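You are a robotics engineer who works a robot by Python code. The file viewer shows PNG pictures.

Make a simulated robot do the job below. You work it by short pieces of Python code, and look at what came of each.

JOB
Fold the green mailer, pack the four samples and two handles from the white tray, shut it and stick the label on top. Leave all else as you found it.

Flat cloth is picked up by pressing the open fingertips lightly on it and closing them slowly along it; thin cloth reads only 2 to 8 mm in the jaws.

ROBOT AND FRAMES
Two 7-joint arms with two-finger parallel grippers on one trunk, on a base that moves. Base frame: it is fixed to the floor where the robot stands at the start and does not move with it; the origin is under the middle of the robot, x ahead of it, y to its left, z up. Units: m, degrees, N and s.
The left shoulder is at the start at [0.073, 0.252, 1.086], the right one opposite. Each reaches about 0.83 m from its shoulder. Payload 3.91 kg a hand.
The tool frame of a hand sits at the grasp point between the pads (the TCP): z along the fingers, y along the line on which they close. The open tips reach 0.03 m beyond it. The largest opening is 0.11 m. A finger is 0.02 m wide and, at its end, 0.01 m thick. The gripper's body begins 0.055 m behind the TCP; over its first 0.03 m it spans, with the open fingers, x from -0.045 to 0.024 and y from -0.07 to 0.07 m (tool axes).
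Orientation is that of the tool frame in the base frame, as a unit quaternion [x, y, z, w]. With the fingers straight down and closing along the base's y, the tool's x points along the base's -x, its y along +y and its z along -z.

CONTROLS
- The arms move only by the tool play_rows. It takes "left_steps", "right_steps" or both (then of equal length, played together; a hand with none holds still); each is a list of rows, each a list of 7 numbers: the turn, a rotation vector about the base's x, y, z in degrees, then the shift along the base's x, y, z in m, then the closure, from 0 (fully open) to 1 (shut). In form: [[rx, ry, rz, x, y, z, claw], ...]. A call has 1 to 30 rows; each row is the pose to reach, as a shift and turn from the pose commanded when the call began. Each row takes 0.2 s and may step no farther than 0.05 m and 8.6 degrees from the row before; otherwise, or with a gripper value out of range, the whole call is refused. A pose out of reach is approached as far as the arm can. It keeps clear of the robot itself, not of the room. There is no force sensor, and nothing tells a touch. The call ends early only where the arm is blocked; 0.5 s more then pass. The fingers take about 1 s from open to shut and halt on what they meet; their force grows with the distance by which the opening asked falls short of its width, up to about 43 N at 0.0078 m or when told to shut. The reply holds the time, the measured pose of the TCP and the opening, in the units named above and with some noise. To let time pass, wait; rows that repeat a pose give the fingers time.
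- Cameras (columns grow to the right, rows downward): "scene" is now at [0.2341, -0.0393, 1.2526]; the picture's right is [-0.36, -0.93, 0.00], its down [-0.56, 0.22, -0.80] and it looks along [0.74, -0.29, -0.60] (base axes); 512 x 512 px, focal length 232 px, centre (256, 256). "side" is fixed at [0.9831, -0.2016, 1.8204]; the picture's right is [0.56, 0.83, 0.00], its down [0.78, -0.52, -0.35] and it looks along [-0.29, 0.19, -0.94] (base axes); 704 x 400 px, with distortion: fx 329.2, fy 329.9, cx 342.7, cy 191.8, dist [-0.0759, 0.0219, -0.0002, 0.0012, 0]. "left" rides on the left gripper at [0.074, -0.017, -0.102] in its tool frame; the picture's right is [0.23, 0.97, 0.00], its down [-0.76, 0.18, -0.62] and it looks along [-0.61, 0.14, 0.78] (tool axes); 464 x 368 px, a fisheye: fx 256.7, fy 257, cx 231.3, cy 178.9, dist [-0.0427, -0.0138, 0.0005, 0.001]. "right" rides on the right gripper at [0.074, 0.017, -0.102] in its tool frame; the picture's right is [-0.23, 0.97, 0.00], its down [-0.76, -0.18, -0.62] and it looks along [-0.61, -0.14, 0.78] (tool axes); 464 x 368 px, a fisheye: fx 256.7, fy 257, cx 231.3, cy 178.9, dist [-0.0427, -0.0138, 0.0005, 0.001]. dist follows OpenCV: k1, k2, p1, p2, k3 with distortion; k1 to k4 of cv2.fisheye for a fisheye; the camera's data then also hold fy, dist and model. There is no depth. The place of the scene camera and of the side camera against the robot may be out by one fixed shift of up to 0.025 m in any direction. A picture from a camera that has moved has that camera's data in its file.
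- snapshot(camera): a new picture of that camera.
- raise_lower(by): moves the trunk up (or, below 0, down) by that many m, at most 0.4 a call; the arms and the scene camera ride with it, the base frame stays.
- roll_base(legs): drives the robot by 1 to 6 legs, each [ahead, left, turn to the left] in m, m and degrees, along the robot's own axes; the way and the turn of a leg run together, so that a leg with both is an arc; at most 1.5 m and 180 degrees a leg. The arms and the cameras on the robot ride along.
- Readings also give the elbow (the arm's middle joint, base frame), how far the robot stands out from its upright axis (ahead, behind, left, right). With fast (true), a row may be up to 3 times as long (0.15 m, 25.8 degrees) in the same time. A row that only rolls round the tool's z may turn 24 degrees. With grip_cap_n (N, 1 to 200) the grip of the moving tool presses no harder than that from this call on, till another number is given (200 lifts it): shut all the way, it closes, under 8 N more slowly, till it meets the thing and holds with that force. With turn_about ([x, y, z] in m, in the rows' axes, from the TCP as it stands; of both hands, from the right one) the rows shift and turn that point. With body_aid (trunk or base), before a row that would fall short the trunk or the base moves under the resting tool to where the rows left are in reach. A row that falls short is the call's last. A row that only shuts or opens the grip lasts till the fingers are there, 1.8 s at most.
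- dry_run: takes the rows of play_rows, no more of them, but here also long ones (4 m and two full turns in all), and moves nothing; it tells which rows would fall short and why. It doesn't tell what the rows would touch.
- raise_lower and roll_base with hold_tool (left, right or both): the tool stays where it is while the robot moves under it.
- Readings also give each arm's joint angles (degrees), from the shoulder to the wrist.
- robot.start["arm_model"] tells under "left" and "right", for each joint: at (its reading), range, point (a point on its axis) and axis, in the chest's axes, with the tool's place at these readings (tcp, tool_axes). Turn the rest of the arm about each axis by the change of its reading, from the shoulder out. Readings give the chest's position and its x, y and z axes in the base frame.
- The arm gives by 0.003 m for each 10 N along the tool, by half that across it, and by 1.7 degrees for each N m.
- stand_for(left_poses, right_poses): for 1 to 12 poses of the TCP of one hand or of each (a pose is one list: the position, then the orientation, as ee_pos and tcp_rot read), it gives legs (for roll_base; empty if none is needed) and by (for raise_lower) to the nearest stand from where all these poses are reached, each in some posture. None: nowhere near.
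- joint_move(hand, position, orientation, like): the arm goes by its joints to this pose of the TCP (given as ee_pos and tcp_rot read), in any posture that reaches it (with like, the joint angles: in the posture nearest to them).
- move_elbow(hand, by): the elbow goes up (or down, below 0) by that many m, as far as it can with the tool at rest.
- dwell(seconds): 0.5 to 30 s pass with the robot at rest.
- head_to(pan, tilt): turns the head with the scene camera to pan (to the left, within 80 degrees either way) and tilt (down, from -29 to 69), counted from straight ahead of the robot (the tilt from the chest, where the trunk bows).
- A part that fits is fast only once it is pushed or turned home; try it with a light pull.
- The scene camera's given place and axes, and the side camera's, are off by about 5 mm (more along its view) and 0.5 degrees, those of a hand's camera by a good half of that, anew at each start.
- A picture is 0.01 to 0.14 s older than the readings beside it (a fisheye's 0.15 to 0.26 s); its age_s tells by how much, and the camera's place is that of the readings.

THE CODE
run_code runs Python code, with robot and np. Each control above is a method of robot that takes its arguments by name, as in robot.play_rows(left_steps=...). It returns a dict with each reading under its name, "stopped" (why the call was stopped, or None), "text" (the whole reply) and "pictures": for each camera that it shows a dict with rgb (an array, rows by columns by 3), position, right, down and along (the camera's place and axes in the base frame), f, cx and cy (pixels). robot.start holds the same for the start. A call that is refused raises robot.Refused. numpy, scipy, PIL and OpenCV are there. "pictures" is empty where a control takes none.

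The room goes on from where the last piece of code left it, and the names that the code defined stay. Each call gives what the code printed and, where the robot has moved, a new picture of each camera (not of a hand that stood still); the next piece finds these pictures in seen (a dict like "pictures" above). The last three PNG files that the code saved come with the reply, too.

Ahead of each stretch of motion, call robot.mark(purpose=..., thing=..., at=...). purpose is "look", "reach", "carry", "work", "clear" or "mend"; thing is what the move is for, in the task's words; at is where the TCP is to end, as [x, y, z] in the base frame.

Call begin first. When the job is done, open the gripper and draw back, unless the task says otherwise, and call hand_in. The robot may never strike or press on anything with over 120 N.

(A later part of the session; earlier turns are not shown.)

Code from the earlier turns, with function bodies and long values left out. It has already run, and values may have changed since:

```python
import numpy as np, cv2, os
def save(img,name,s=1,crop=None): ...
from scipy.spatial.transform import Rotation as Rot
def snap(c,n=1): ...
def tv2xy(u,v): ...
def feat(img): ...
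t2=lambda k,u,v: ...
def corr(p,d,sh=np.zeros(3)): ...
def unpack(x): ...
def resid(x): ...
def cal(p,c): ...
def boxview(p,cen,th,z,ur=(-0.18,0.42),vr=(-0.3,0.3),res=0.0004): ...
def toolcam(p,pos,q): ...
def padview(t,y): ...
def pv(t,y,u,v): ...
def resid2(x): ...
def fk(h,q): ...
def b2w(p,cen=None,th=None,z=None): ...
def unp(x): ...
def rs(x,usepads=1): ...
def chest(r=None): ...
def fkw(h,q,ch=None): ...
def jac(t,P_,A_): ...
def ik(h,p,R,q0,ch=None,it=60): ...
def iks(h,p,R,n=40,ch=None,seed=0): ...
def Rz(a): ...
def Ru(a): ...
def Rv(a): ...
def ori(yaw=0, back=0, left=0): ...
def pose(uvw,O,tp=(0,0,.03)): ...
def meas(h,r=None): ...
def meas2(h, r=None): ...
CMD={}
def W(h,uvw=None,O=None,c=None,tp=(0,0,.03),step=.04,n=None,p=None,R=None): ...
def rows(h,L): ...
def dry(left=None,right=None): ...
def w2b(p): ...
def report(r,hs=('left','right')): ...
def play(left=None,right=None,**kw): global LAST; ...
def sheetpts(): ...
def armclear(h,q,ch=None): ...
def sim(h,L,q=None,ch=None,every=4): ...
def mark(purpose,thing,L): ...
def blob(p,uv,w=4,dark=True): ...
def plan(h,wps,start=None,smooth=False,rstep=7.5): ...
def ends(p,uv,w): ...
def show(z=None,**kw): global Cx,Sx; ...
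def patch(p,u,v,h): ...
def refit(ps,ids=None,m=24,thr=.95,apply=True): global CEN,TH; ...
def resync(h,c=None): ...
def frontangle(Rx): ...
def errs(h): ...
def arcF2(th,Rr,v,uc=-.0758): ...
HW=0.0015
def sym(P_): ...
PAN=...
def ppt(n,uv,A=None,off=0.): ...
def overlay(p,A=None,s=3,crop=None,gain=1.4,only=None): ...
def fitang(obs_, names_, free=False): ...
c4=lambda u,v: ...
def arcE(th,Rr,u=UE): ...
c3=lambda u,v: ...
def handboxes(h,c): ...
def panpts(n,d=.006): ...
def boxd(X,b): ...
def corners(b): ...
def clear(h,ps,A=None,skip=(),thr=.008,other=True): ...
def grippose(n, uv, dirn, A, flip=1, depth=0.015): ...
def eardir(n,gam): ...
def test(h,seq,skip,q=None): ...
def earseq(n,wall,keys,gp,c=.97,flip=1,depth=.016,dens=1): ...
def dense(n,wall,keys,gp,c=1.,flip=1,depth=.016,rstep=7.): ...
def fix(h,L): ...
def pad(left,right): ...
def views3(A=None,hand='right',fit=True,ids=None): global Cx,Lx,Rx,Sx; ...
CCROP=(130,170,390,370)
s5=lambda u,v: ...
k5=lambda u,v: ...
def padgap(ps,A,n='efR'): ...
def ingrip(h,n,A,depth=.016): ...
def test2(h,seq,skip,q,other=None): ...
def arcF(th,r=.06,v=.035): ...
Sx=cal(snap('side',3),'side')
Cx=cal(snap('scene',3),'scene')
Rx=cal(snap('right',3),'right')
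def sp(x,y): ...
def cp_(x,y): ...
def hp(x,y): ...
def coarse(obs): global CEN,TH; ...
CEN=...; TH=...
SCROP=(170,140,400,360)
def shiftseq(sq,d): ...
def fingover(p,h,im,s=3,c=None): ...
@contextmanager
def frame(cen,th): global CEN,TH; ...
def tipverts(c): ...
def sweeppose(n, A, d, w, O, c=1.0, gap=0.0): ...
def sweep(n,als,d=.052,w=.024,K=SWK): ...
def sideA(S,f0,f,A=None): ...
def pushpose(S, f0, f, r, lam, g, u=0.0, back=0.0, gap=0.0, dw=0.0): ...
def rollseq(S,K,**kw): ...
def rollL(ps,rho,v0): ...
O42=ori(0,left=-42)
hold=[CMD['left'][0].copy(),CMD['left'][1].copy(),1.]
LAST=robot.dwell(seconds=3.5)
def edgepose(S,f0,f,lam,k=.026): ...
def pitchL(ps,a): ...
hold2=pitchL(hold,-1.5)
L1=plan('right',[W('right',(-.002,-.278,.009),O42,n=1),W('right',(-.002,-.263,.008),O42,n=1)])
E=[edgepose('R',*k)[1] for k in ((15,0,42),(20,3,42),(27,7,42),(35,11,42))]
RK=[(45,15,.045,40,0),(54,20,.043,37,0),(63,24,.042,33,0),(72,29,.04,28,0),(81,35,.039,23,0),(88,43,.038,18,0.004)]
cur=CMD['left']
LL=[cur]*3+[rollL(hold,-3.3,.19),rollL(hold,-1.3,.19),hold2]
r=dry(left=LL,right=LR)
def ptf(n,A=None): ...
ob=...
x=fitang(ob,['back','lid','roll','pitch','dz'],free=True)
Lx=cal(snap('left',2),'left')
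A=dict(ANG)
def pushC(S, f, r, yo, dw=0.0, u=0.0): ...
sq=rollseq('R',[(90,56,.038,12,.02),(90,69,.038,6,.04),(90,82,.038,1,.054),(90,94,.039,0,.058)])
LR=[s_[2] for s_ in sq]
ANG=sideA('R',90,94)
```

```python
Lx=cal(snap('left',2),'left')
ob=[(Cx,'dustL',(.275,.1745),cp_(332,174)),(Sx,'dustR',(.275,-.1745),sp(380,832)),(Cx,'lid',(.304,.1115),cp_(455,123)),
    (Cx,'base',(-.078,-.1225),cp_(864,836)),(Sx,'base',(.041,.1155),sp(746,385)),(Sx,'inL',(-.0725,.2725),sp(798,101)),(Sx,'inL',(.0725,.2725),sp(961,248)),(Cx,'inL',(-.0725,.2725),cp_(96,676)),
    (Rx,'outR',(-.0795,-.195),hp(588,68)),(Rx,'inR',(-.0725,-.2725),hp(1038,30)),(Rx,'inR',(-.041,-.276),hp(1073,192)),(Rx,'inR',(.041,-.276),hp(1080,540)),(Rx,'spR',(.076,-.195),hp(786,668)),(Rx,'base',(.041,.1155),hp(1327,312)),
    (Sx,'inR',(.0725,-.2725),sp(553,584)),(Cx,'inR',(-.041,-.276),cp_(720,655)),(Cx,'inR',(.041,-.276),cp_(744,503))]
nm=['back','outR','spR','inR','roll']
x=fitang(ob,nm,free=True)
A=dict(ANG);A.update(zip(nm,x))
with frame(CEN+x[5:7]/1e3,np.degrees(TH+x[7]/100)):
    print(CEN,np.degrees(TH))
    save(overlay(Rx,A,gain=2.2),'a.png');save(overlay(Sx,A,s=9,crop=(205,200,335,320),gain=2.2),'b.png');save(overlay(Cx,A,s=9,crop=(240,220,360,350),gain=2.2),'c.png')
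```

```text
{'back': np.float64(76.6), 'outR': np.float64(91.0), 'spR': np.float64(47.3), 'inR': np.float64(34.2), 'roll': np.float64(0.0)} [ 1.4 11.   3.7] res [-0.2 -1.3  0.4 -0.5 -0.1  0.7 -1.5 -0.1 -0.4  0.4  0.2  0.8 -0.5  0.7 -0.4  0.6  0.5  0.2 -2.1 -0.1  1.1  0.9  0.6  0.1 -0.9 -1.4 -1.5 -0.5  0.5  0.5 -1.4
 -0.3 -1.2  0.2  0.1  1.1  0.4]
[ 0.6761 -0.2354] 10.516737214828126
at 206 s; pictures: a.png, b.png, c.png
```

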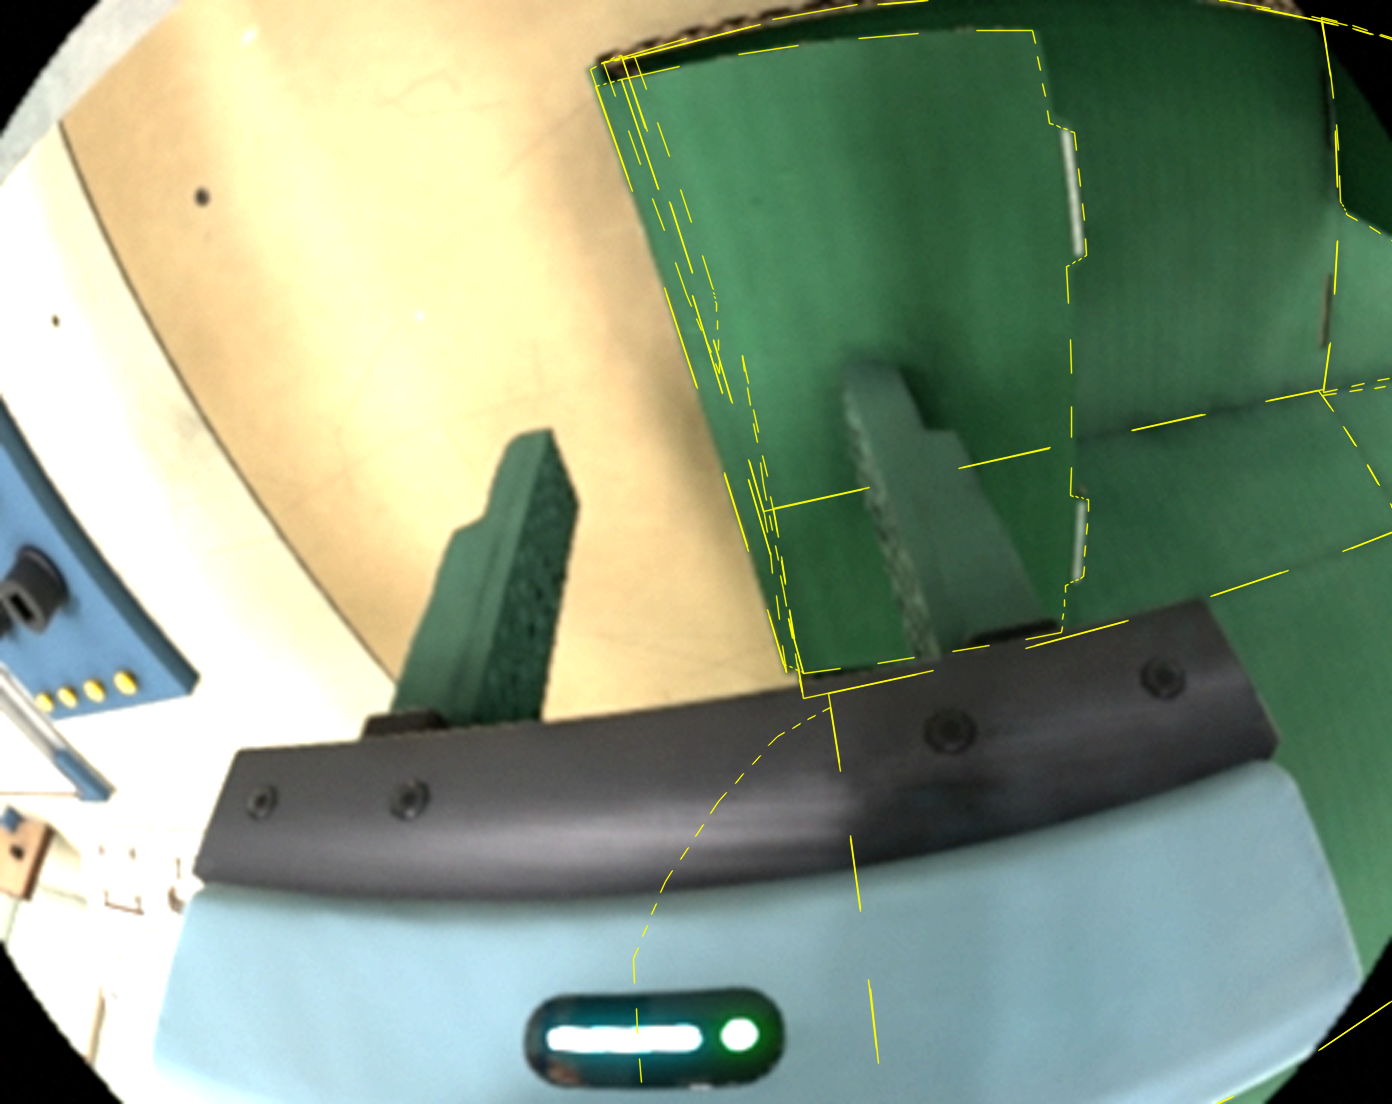

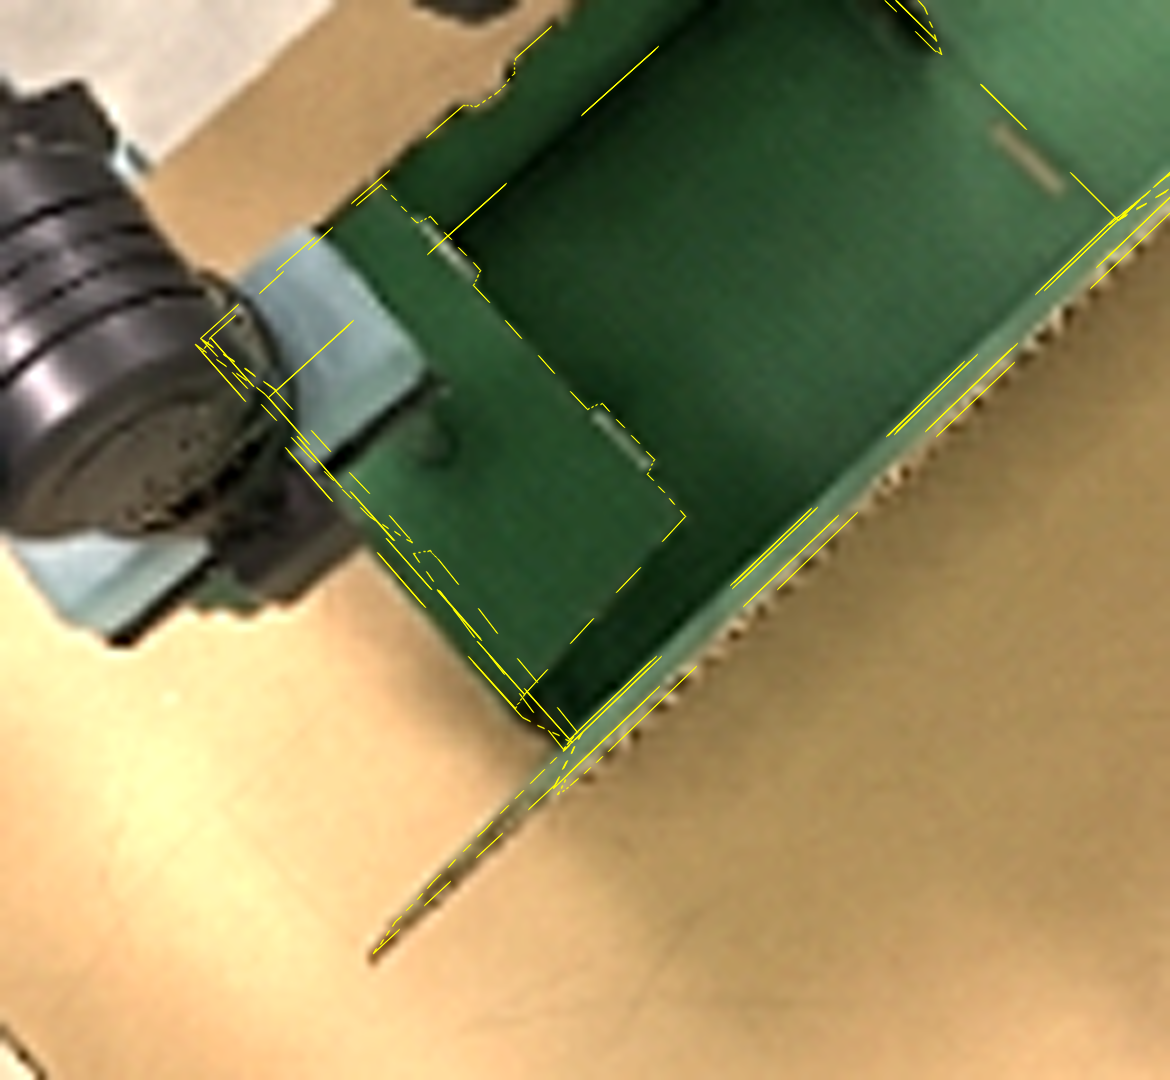

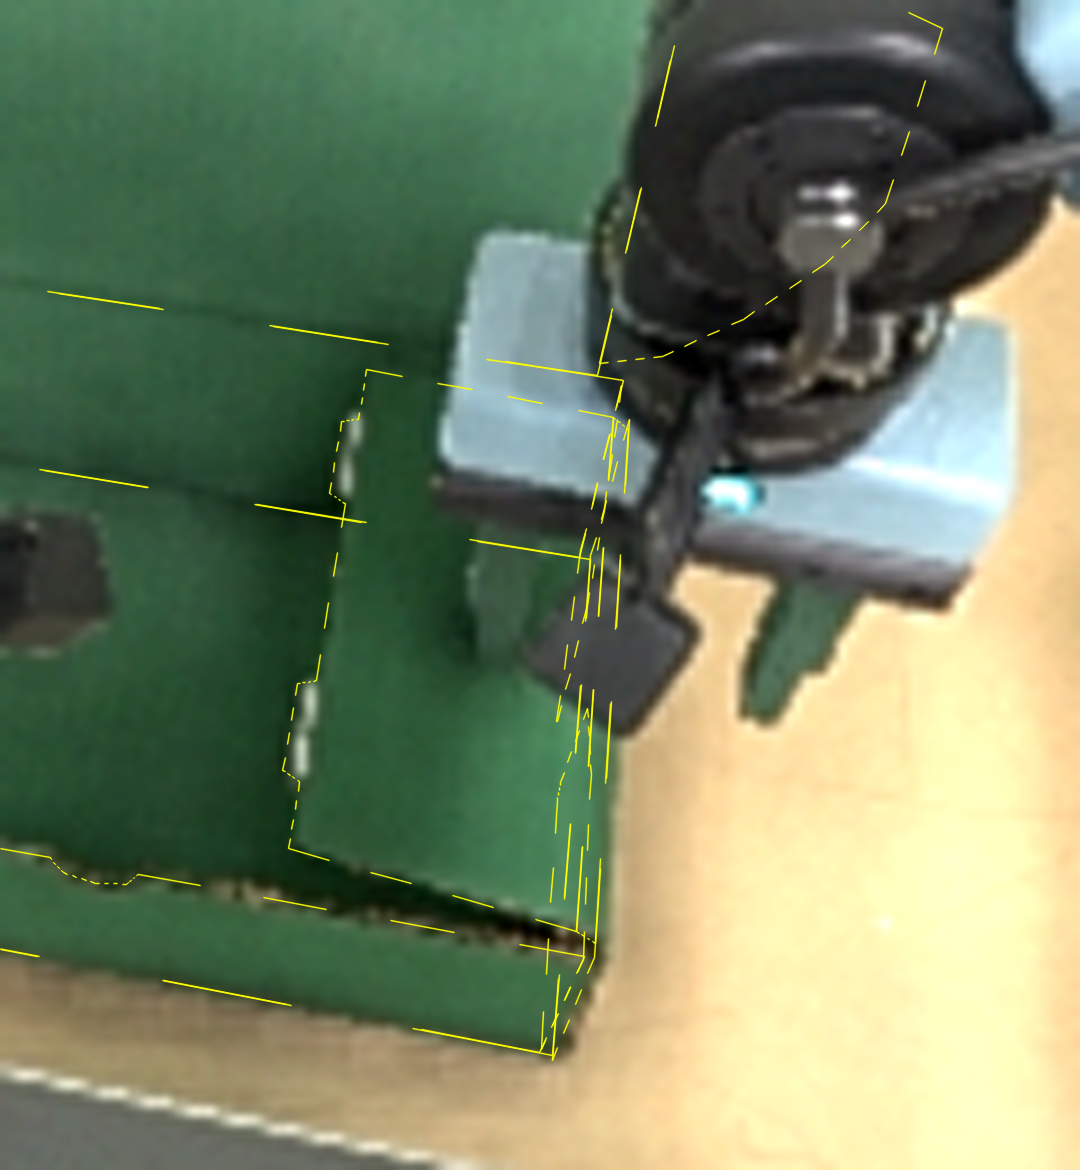

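```python
import inspect
A=dict(ANG);A.update(outR=91,spR=47,inR=34,back=76.6)
with frame((0.6761,-0.2354),10.5):
    views3(A,'right',fit=False)
print(LAST['text'])
errs('left');errs('right')
```

```text
t: 205.8
left_ee_pos: [0.5793, -0.1569, 0.9066]
left_tcp_rot: [0.765, -0.644, 0.006, -0.012]
left_grip_width: 0.0026
left_joint angles: [73.9, 45.4, -90.5, 127.2, -118.5, 86.0, -7.0]
left_elbow: [0.4617, 0.1254, 1.1293]
right_ee_pos: [0.693, -0.3564, 0.9534]
right_tcp_rot: [-0.067, 0.998, -0.002, 0.005]
right_grip_width: 0.0565
right_joint angles: [115.1, 12.6, -125.0, 105.0, -83.6, 56.5, -91.7]
right_elbow: [0.6862, -0.6157, 1.3106]
right joints allow a turn about the tool's z of: [270.0, -80.0]
trunk travel left (down, up): [-0.5, 0.014]
robot x, y, heading: [0.3029, -0.3779, 9.9]
stands out: [0.439, 0.28, 0.531, 0.368]
chest position: [0.2956, -0.378, 1.2504]
chest axes: [[0.9677, 0.1686, -0.1872], [-0.1717, 0.9852, 0.0], [0.1845, 0.0321, 0.9823]]
head pan, tilt: [11.9, 52.0]
left err mm [[-1.2, 5.0, -0.4], [-2.3, 5.4, -0.4], [-2.1, 4.8, -1.1]] [-1.9  5.1 -0.6] deg [[0.4, 0.0, 1.4], [0.3, 0.0, 1.4], [0.2, -0.0, 1.5]]
right err mm [[2.0, -4.1, 6.0], [1.6, -3.6, 6.4], [0.1, -4.5, 6.3]] [ 1.3 -4.1  6.2] deg [[-0.3, -0.6, -0.7], [-0.4, -0.6, -0.7], [-0.3, -0.4, -0.6]]
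at 206 s; pictures: a.png, b.png, c.png
```

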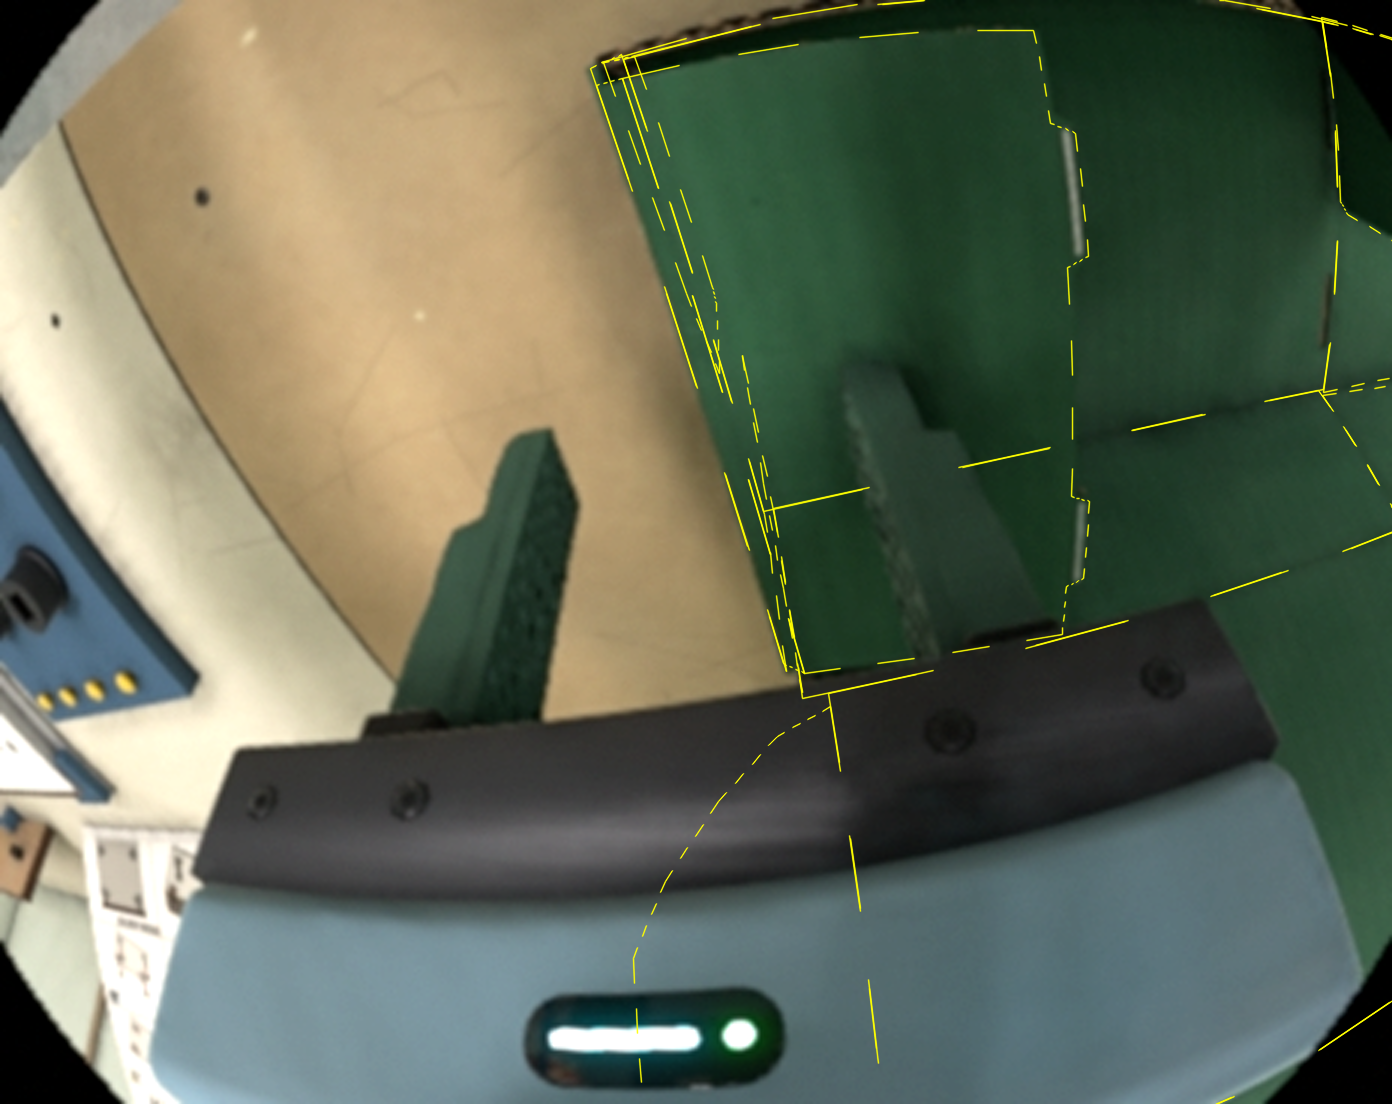

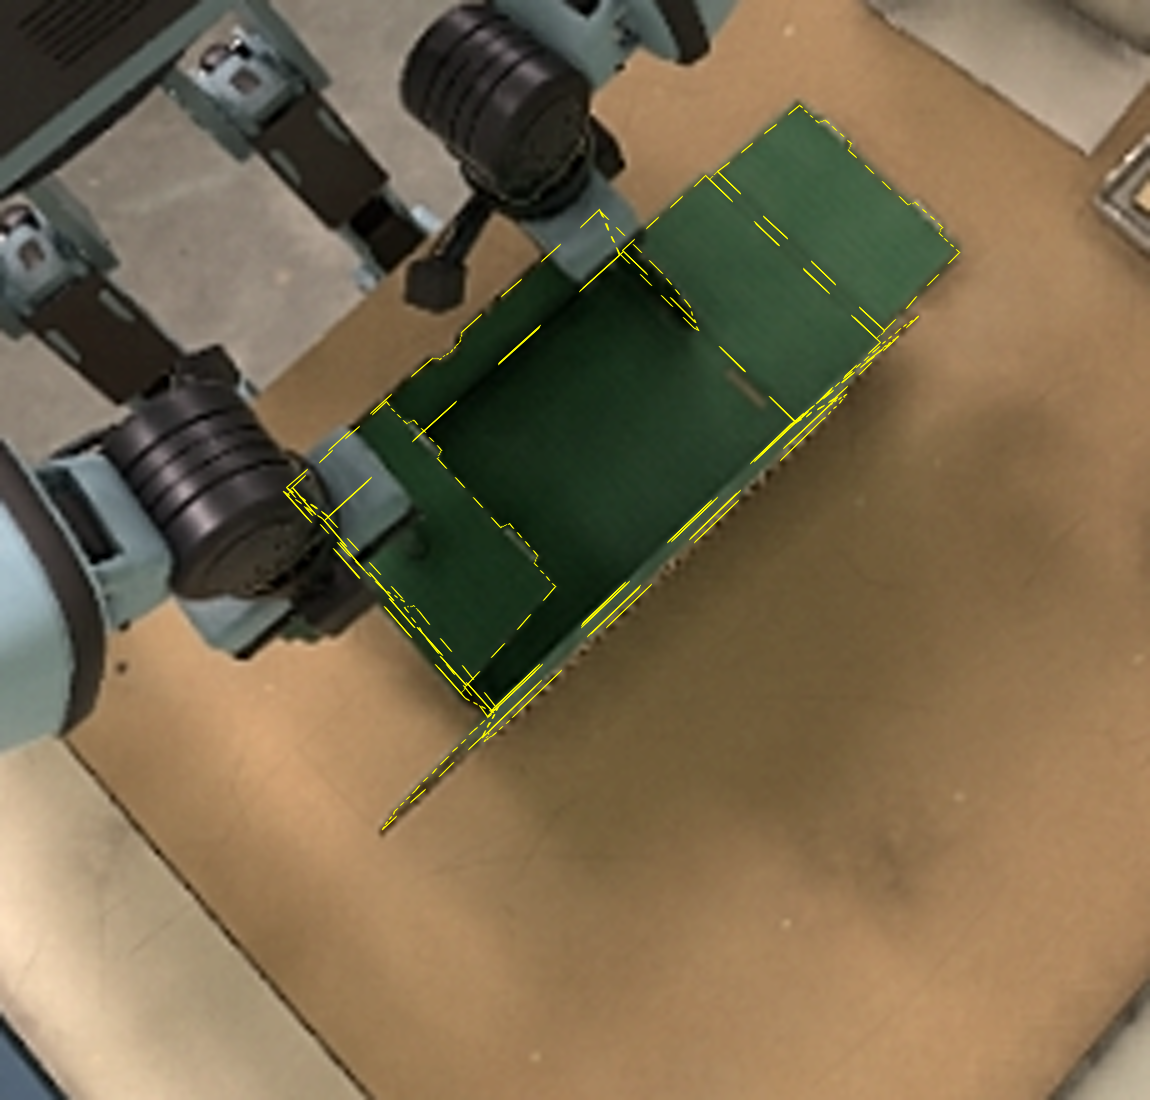

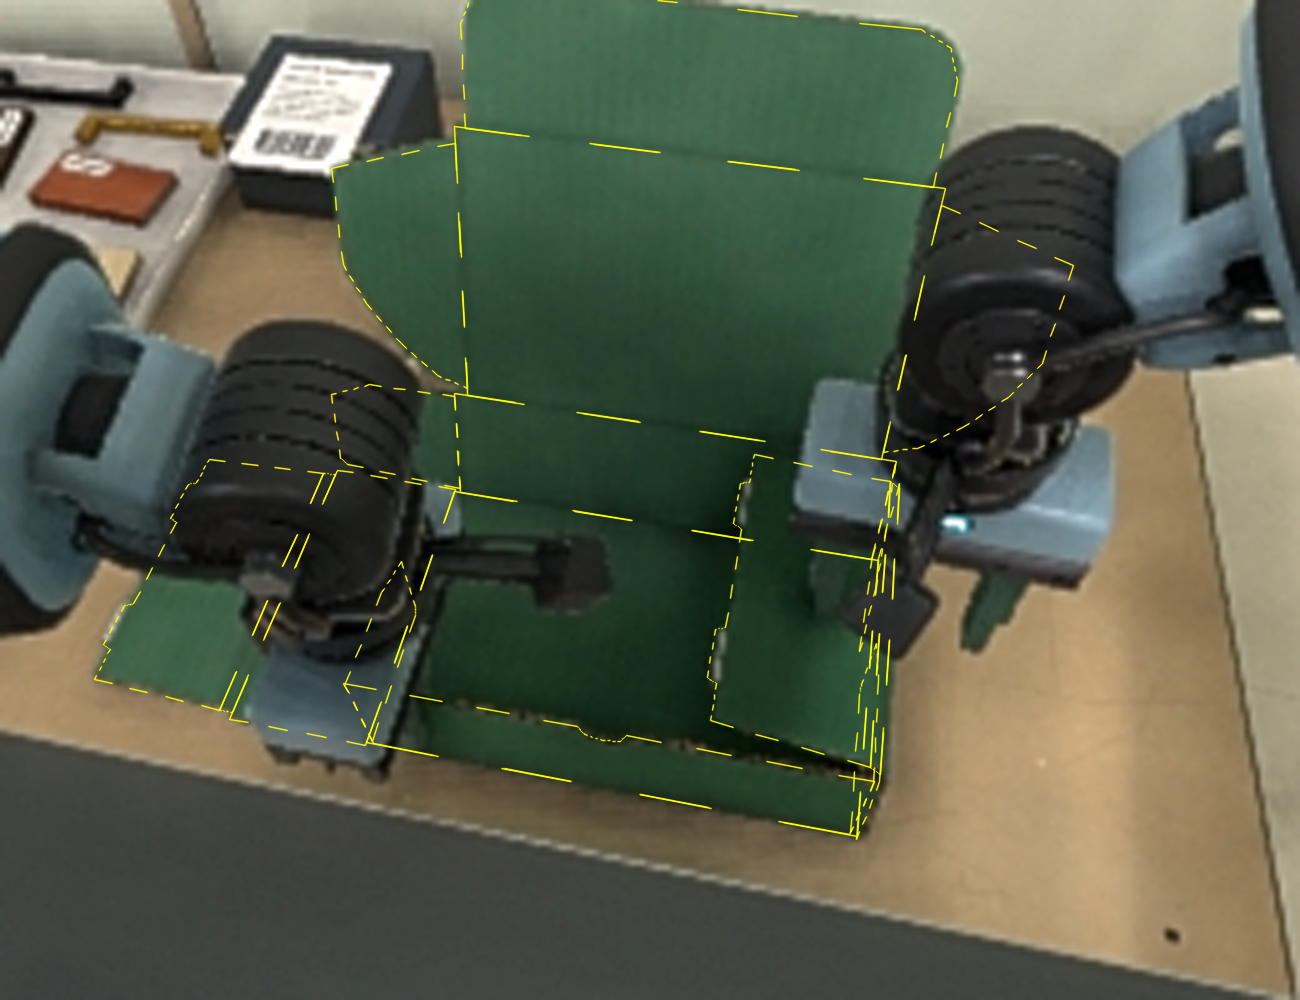

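```python
seq=[pushC('R',106,.036,.136)]
print(w2b(CMD['right'][0]),w2b(seq[0][2][0]),seq[0][2][2],clear('right',seq[0][2],seq[0][1],skip=('inR','outR','spR')))
L=plan('right',[W('right',p=s[2][0],R=s[2][1],c=s[2][2],step=.005) for s in seq])
print(len(L))
mark('work','right inner side wall of the mailer',L)
play(right=L)
errs('left');errs('right')
A=dict(ANG);A.update(outR=91,spR=55,inR=50,back=78)
with frame((0.6755,-0.240),9.6):
    views3(A,'right',fit=False)
```

```text
[ 0.     -0.1074  0.1074] [-0.     -0.109   0.0995] 0.5085981983029757 {}
2
t 206.6 stopped None {"right joints allow a turn about the tool's z of": [270.0, -80.0]}
left tip(box) [-0.0804  0.1024  0.0366] err mm [-1.2  4.8 -0.4] deg [0.2 0.  1.4] grip 0.0026 q [  74   45  -91  127 -118   86   -7] elbow [0.46 0.12 1.13]
right tip(box) [ 0.0013 -0.1081  0.0793] err mm [1.1 0.6 9.8] deg [ 0.5 -0.4 -0.3] grip 0.0526 q [ 115   12 -126  105  -84   55  -92] elbow [ 0.69 -0.61  1.31]
left err mm [[-1.2, 4.8, -0.4], [-2.3, 4.8, -0.6], [-2.3, 5.5, -1.7]] [-1.9  5.  -0.9] deg [[0.2, 0.0, 1.4], [0.3, 0.1, 1.4], [0.2, -0.0, 1.3]]
right err mm [[1.1, 0.6, 9.8], [1.7, 0.8, 9.6], [0.5, 0.6, 10.6]] [ 1.1  0.6 10. ] deg [[0.5, -0.4, -0.3], [0.6, -0.5, -0.3], [0.7, -0.5, -0.3]]
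at 207 s; pictures: scene, right, side, a.png, b.png, c.png
```

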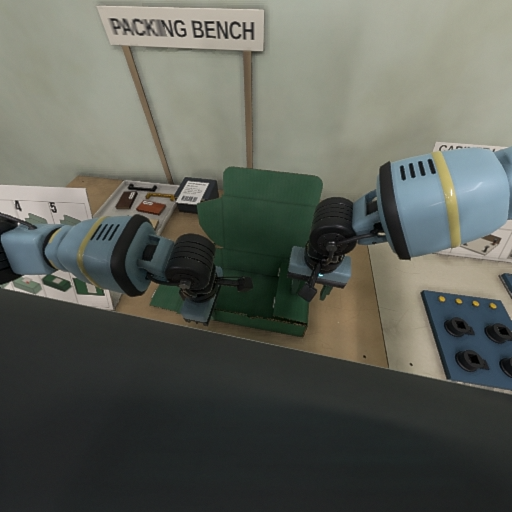

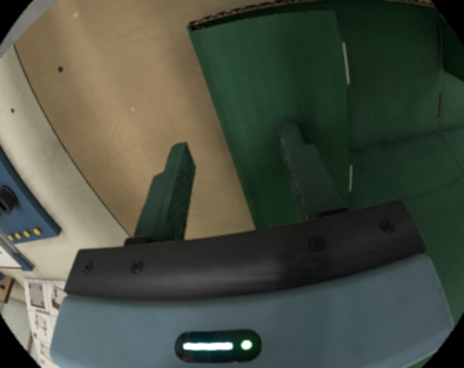

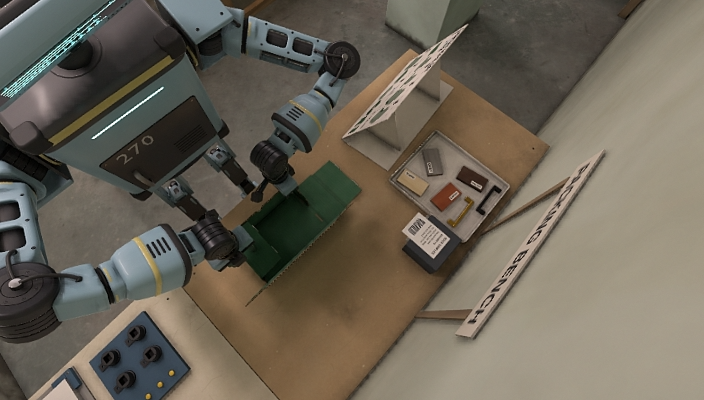

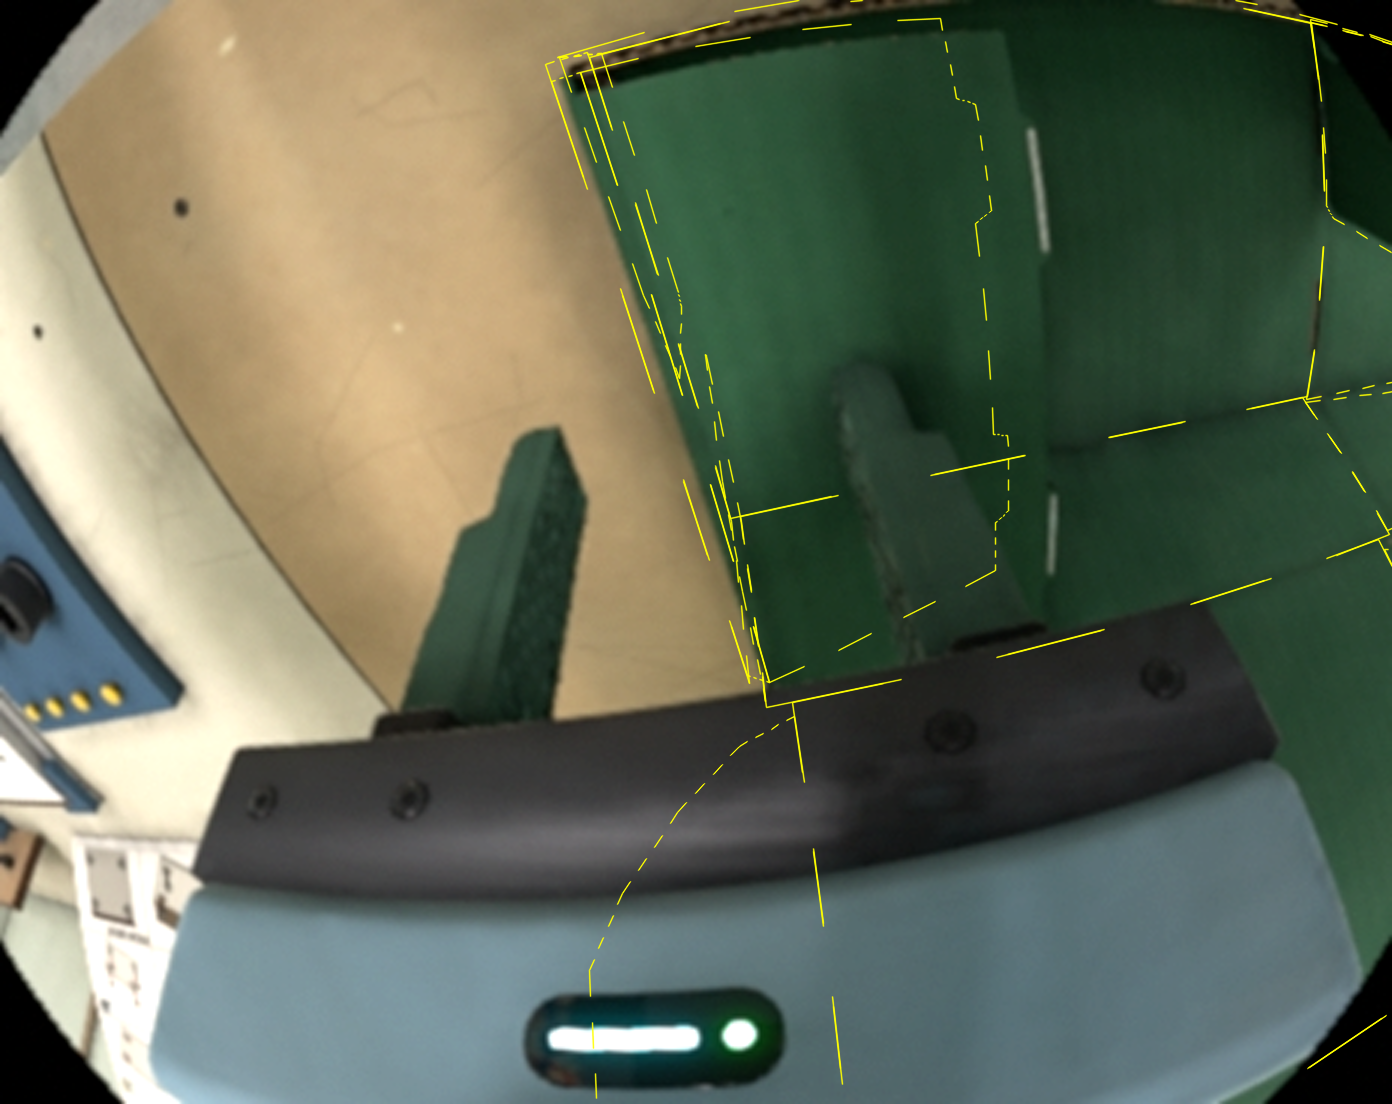

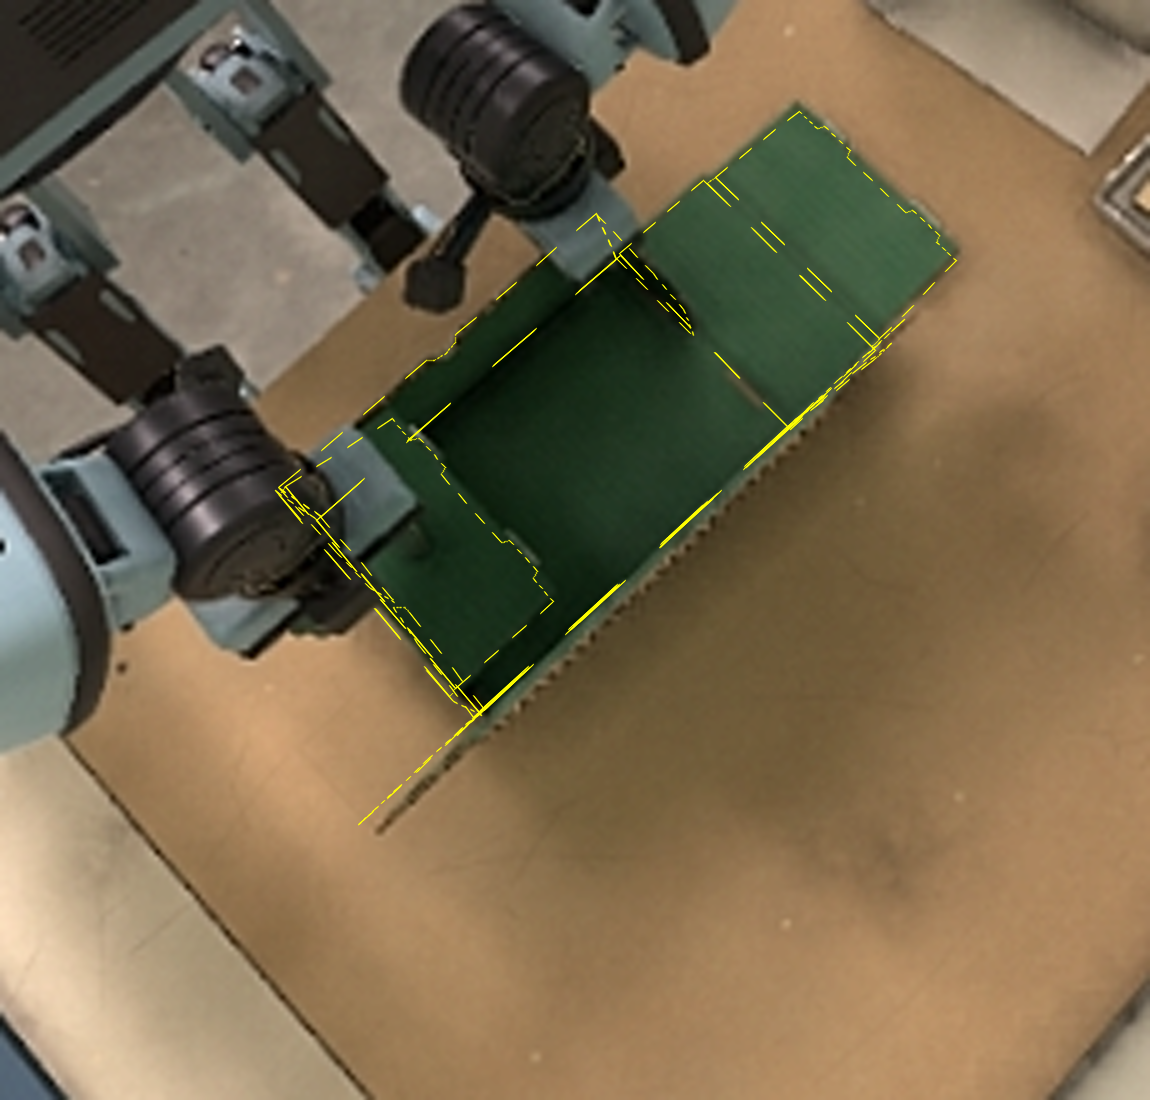

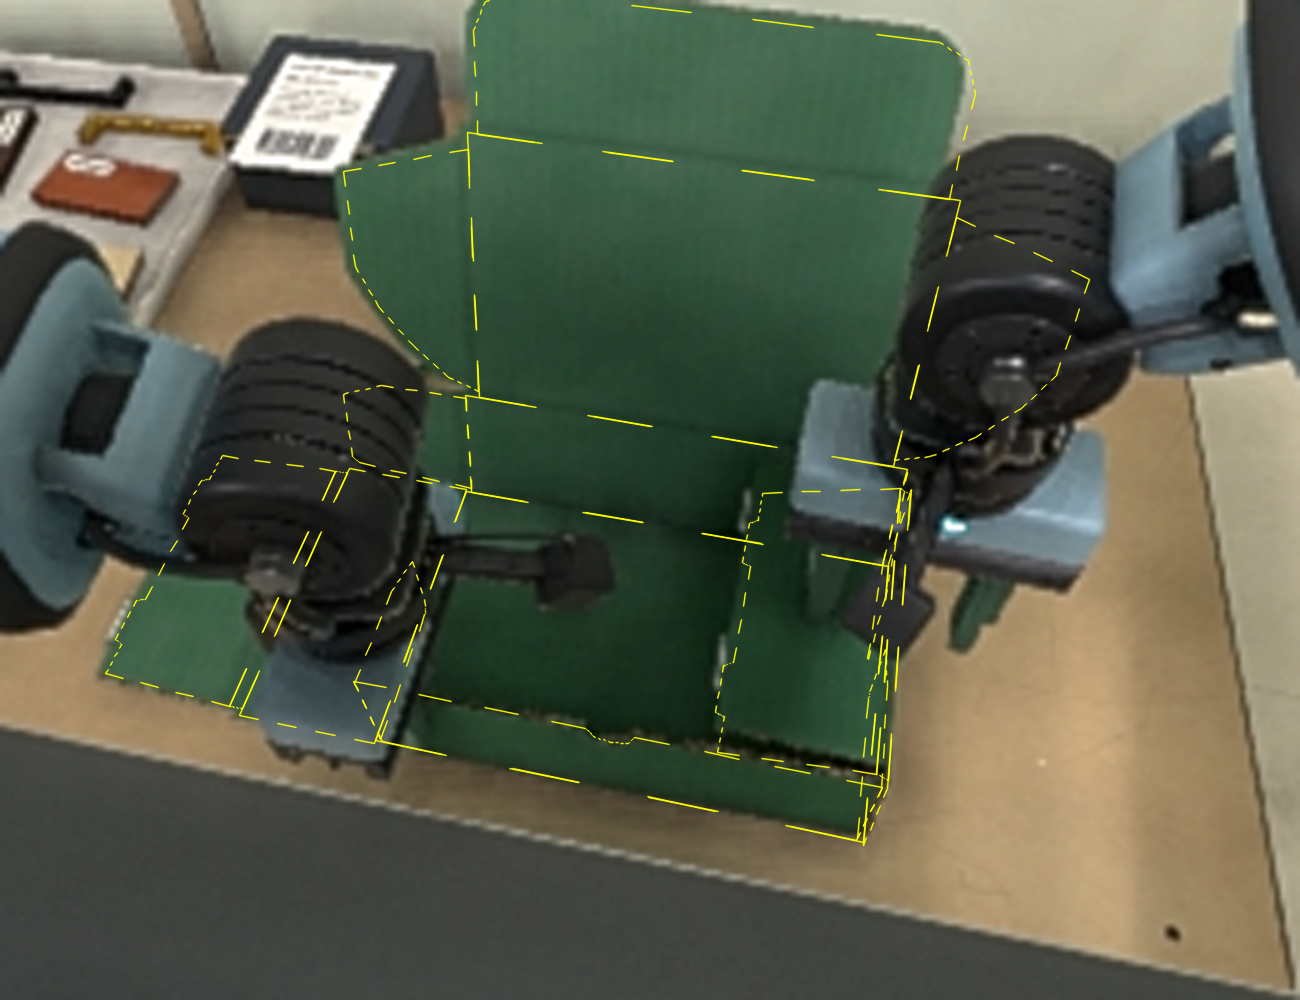

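```python
print(PAN['inR']);print(PAN['spR']);print(PAN['ebR']);print(PAN['tuck']);print(PAN['dustR']);print(PAN['dustL']);print(PAN['lid']);print(PAN['front'])
A=dict(ANG);A.update(outR=91,spR=47,inR=41,back=76.6)
with frame((0.6761,-0.2354),10.5):
    save(overlay(Rx,A),'a.png');save(overlay(Sx,A,s=5,crop=SCROP),'b.png');save(overlay(Cx,A,s=5,crop=CCROP),'c.png')
```

```text
('spR', (0, -0.202), (-1, 0), [(-0.076, -0.202), (-0.0725, -0.2725), (-0.055, -0.2725), (-0.053, -0.277), (-0.029, -0.277), (-0.027, -0.2725), (0.027, -0.2725), (0.029, -0.277), (0.053, -0.277), (0.055, -0.2725), (0.0725, -0.2725), (0.076, -0.202)])
('outR', (0, -0.195), (-1, 0), [(-0.076, -0.195), (-0.076, -0.202), (0.076, -0.202), (0.076, -0.195)])
('back', (0, -0.119), (-1, 0), [(0.081, -0.119), (0.081, -0.19), (0.085, -0.1937), (0.132, -0.1937), (0.1445, -0.169), (0.1485, -0.119)])
('lid', (0.304, 0), (0, -1), [(0.304, 0.1065), (0.352, 0.1065), (0.365, 0.101), (0.371, 0.088), (0.371, -0.088), (0.365, -0.101), (0.352, -0.1065), (0.304, -0.1065)])
('lid', (0, -0.1115), (-1, 0), [(0.155, -0.1115), (0.161, -0.128), (0.178, -0.147), (0.2, -0.164), (0.222, -0.1745), (0.275, -0.1745), (0.296, -0.1115)])
('lid', (0, 0.1115), (1, 0), [(0.155, 0.1115), (0.161, 0.128), (0.178, 0.147), (0.2, 0.164), (0.222, 0.1745), (0.275, 0.1745), (0.296, 0.1115)])
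('back', (0.1505, 0), (0, -1), [(0.1505, 0.1115), (0.304, 0.1115), (0.304, -0.1115), (0.1505, -0.1115)])
('base', (-0.078, 0), (0, 1), [(-0.078, 0.119), (-0.1505, 0.119), (-0.1505, 0.011), (-0.1425, 0.008), (-0.1395, 0), (-0.1425, -0.008), (-0.1505, -0.011), (-0.1505, -0.119), (-0.078, -0.119)])
at 207 s; pictures: a.png, b.png, c.png
```

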